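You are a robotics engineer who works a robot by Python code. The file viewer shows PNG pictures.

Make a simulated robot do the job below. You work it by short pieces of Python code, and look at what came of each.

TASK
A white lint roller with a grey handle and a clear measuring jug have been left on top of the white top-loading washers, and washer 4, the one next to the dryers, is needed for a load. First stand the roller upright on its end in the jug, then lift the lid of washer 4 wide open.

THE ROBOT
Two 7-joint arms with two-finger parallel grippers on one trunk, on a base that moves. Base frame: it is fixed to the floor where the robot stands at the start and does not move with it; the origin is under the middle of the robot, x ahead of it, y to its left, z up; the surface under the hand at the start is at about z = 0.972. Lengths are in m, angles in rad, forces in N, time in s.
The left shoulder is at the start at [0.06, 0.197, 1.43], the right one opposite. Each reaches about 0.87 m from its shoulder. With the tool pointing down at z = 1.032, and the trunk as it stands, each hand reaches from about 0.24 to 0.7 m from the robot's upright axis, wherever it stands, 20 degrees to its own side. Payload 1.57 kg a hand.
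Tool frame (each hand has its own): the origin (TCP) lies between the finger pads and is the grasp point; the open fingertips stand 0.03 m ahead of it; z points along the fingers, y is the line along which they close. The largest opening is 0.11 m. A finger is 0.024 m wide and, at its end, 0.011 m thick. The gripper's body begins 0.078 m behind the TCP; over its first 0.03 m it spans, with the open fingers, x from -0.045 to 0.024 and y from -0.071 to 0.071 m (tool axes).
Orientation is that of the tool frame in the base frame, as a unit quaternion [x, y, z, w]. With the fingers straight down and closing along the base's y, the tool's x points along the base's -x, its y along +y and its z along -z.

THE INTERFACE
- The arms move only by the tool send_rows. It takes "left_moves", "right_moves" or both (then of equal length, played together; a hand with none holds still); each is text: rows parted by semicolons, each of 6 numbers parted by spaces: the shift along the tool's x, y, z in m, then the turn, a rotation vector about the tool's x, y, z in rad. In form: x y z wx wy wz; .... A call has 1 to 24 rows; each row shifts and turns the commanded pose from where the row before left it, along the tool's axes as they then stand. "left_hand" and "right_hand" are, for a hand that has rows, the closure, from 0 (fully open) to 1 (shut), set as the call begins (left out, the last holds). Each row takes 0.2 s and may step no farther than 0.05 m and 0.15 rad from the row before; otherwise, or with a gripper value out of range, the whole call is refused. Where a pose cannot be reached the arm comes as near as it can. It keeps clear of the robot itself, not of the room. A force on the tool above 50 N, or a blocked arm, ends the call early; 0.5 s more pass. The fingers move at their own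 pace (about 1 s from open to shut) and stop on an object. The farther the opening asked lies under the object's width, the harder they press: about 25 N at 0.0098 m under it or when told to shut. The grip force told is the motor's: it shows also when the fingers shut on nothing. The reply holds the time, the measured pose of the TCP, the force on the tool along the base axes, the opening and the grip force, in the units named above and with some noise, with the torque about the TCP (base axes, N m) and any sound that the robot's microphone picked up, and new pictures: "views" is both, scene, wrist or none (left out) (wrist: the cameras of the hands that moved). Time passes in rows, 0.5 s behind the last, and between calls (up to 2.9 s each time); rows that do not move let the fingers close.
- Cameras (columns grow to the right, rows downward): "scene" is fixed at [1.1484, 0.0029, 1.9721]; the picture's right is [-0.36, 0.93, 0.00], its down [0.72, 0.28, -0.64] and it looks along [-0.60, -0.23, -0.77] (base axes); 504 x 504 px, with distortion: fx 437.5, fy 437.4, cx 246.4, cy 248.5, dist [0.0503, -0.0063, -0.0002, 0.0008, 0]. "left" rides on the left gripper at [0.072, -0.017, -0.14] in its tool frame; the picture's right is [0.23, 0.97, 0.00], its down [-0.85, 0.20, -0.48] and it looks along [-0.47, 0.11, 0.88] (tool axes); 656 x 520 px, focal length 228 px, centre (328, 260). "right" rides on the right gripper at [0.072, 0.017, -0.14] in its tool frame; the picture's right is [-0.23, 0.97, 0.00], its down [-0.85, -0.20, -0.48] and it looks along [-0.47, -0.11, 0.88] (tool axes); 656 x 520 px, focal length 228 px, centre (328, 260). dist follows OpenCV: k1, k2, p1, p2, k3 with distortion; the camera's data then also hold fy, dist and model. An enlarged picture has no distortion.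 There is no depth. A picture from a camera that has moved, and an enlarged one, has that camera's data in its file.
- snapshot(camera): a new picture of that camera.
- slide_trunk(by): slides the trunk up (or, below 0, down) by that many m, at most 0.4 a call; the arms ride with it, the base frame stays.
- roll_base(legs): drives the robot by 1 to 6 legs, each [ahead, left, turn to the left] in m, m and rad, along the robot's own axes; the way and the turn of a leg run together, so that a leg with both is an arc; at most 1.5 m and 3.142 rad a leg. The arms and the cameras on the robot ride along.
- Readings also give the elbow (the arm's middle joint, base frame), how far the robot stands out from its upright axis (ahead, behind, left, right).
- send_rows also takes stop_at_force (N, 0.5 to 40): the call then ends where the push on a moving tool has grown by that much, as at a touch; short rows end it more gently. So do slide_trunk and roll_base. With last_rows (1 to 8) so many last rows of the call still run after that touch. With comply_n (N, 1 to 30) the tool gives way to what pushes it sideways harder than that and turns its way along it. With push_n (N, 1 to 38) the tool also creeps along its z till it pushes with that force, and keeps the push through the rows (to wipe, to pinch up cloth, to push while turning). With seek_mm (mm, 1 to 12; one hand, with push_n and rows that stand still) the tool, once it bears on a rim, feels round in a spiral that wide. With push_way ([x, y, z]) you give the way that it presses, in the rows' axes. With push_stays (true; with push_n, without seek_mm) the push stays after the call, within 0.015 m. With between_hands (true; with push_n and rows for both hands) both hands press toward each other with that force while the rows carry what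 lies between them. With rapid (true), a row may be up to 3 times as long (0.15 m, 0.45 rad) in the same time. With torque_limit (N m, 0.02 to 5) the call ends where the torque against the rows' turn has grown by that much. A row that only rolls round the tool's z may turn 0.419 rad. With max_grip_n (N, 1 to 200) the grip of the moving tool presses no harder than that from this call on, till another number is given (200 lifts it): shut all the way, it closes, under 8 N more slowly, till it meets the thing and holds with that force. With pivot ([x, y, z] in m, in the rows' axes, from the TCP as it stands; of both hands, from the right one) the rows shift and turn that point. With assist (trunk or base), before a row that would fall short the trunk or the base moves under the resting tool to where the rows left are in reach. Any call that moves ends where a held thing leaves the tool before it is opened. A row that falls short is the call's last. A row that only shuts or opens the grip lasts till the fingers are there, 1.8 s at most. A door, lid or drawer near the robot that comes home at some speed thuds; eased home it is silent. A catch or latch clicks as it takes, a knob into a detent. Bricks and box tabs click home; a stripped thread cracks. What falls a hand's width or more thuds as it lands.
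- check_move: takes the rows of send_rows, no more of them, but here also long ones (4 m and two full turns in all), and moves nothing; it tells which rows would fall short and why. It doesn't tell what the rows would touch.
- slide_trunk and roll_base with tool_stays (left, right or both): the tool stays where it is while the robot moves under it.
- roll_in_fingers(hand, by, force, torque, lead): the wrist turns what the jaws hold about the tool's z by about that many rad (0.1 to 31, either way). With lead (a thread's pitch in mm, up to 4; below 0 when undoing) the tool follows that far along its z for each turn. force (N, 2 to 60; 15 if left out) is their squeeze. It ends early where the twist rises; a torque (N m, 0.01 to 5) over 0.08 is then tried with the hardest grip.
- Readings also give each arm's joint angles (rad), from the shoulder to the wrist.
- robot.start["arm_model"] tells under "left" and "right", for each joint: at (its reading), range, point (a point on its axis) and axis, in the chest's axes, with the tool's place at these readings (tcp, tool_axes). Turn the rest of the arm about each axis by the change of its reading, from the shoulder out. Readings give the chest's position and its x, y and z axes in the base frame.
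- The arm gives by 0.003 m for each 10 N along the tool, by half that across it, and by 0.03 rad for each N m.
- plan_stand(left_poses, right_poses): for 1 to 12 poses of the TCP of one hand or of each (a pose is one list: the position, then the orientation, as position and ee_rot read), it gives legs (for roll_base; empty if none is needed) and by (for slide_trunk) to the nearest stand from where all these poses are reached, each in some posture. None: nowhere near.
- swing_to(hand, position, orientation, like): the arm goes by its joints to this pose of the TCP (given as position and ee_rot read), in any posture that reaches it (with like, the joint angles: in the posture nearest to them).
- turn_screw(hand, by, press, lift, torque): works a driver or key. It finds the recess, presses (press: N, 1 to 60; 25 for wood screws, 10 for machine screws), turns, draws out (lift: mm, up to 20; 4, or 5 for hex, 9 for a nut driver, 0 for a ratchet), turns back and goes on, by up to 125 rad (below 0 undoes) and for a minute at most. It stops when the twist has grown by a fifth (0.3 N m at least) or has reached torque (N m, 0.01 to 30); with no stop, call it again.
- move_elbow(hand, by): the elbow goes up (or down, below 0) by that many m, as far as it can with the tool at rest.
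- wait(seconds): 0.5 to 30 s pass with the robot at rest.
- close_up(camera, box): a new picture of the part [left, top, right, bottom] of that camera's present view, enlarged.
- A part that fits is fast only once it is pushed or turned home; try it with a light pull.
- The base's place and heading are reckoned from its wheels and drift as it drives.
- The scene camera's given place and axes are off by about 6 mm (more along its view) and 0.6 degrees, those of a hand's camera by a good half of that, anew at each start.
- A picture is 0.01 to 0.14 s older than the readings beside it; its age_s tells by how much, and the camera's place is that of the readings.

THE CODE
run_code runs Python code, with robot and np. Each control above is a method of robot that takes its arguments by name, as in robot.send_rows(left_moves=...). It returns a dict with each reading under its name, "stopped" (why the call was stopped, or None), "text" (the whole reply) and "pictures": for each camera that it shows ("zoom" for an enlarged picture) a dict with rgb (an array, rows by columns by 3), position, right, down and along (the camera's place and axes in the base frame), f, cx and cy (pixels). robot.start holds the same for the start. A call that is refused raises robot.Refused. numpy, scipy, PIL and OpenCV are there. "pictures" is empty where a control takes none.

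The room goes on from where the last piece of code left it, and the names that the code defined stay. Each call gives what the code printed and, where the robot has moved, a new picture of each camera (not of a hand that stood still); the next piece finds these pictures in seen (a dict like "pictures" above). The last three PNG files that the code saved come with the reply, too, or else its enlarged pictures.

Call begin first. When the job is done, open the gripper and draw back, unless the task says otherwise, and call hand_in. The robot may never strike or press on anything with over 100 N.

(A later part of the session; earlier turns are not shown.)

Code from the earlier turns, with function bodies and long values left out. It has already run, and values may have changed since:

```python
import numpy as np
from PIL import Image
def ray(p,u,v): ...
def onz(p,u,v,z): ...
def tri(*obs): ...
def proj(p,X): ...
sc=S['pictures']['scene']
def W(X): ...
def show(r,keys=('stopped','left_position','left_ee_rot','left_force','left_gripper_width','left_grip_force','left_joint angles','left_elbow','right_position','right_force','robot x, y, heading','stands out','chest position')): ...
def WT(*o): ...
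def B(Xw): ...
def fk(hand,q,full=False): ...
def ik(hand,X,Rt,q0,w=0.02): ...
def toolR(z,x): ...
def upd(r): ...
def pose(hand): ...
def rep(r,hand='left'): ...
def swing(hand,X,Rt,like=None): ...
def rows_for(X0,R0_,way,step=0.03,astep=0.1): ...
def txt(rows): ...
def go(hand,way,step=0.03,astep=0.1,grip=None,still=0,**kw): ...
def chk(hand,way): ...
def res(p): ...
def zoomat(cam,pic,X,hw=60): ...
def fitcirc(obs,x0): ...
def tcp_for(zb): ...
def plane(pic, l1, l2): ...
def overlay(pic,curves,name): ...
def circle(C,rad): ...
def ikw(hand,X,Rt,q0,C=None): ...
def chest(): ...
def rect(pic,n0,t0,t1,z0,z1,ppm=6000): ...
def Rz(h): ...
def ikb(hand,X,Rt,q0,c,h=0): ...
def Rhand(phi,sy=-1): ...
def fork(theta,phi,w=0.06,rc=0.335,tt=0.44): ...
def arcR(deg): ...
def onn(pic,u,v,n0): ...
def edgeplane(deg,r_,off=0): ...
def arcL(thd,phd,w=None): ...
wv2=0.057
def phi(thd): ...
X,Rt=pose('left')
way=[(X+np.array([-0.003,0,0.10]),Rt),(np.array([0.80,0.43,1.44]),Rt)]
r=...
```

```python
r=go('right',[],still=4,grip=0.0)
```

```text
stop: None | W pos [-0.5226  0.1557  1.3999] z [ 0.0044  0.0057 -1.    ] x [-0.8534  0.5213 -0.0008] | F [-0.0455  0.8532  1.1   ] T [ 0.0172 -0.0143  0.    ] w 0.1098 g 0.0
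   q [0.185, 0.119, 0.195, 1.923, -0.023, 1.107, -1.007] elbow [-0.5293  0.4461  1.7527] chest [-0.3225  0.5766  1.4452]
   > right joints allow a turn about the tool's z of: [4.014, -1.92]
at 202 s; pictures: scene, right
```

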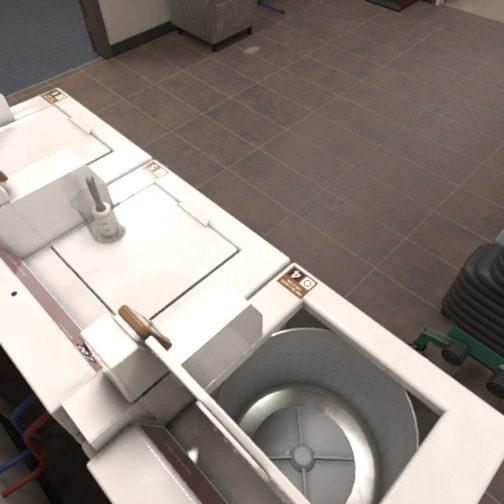

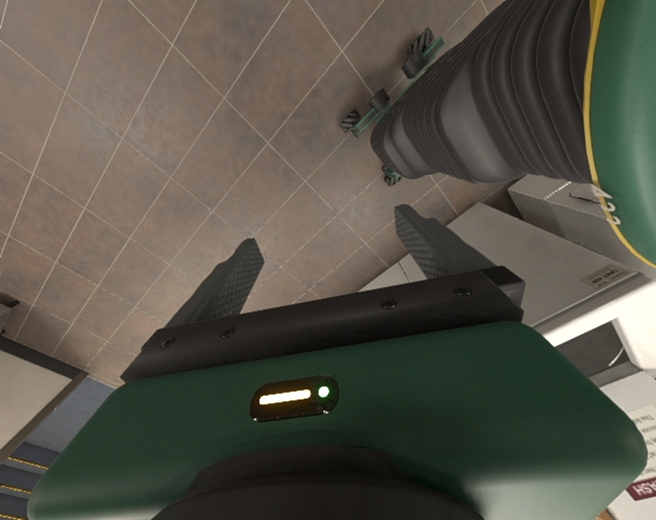

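Request:
hand_in()

```text
Handed in.
```

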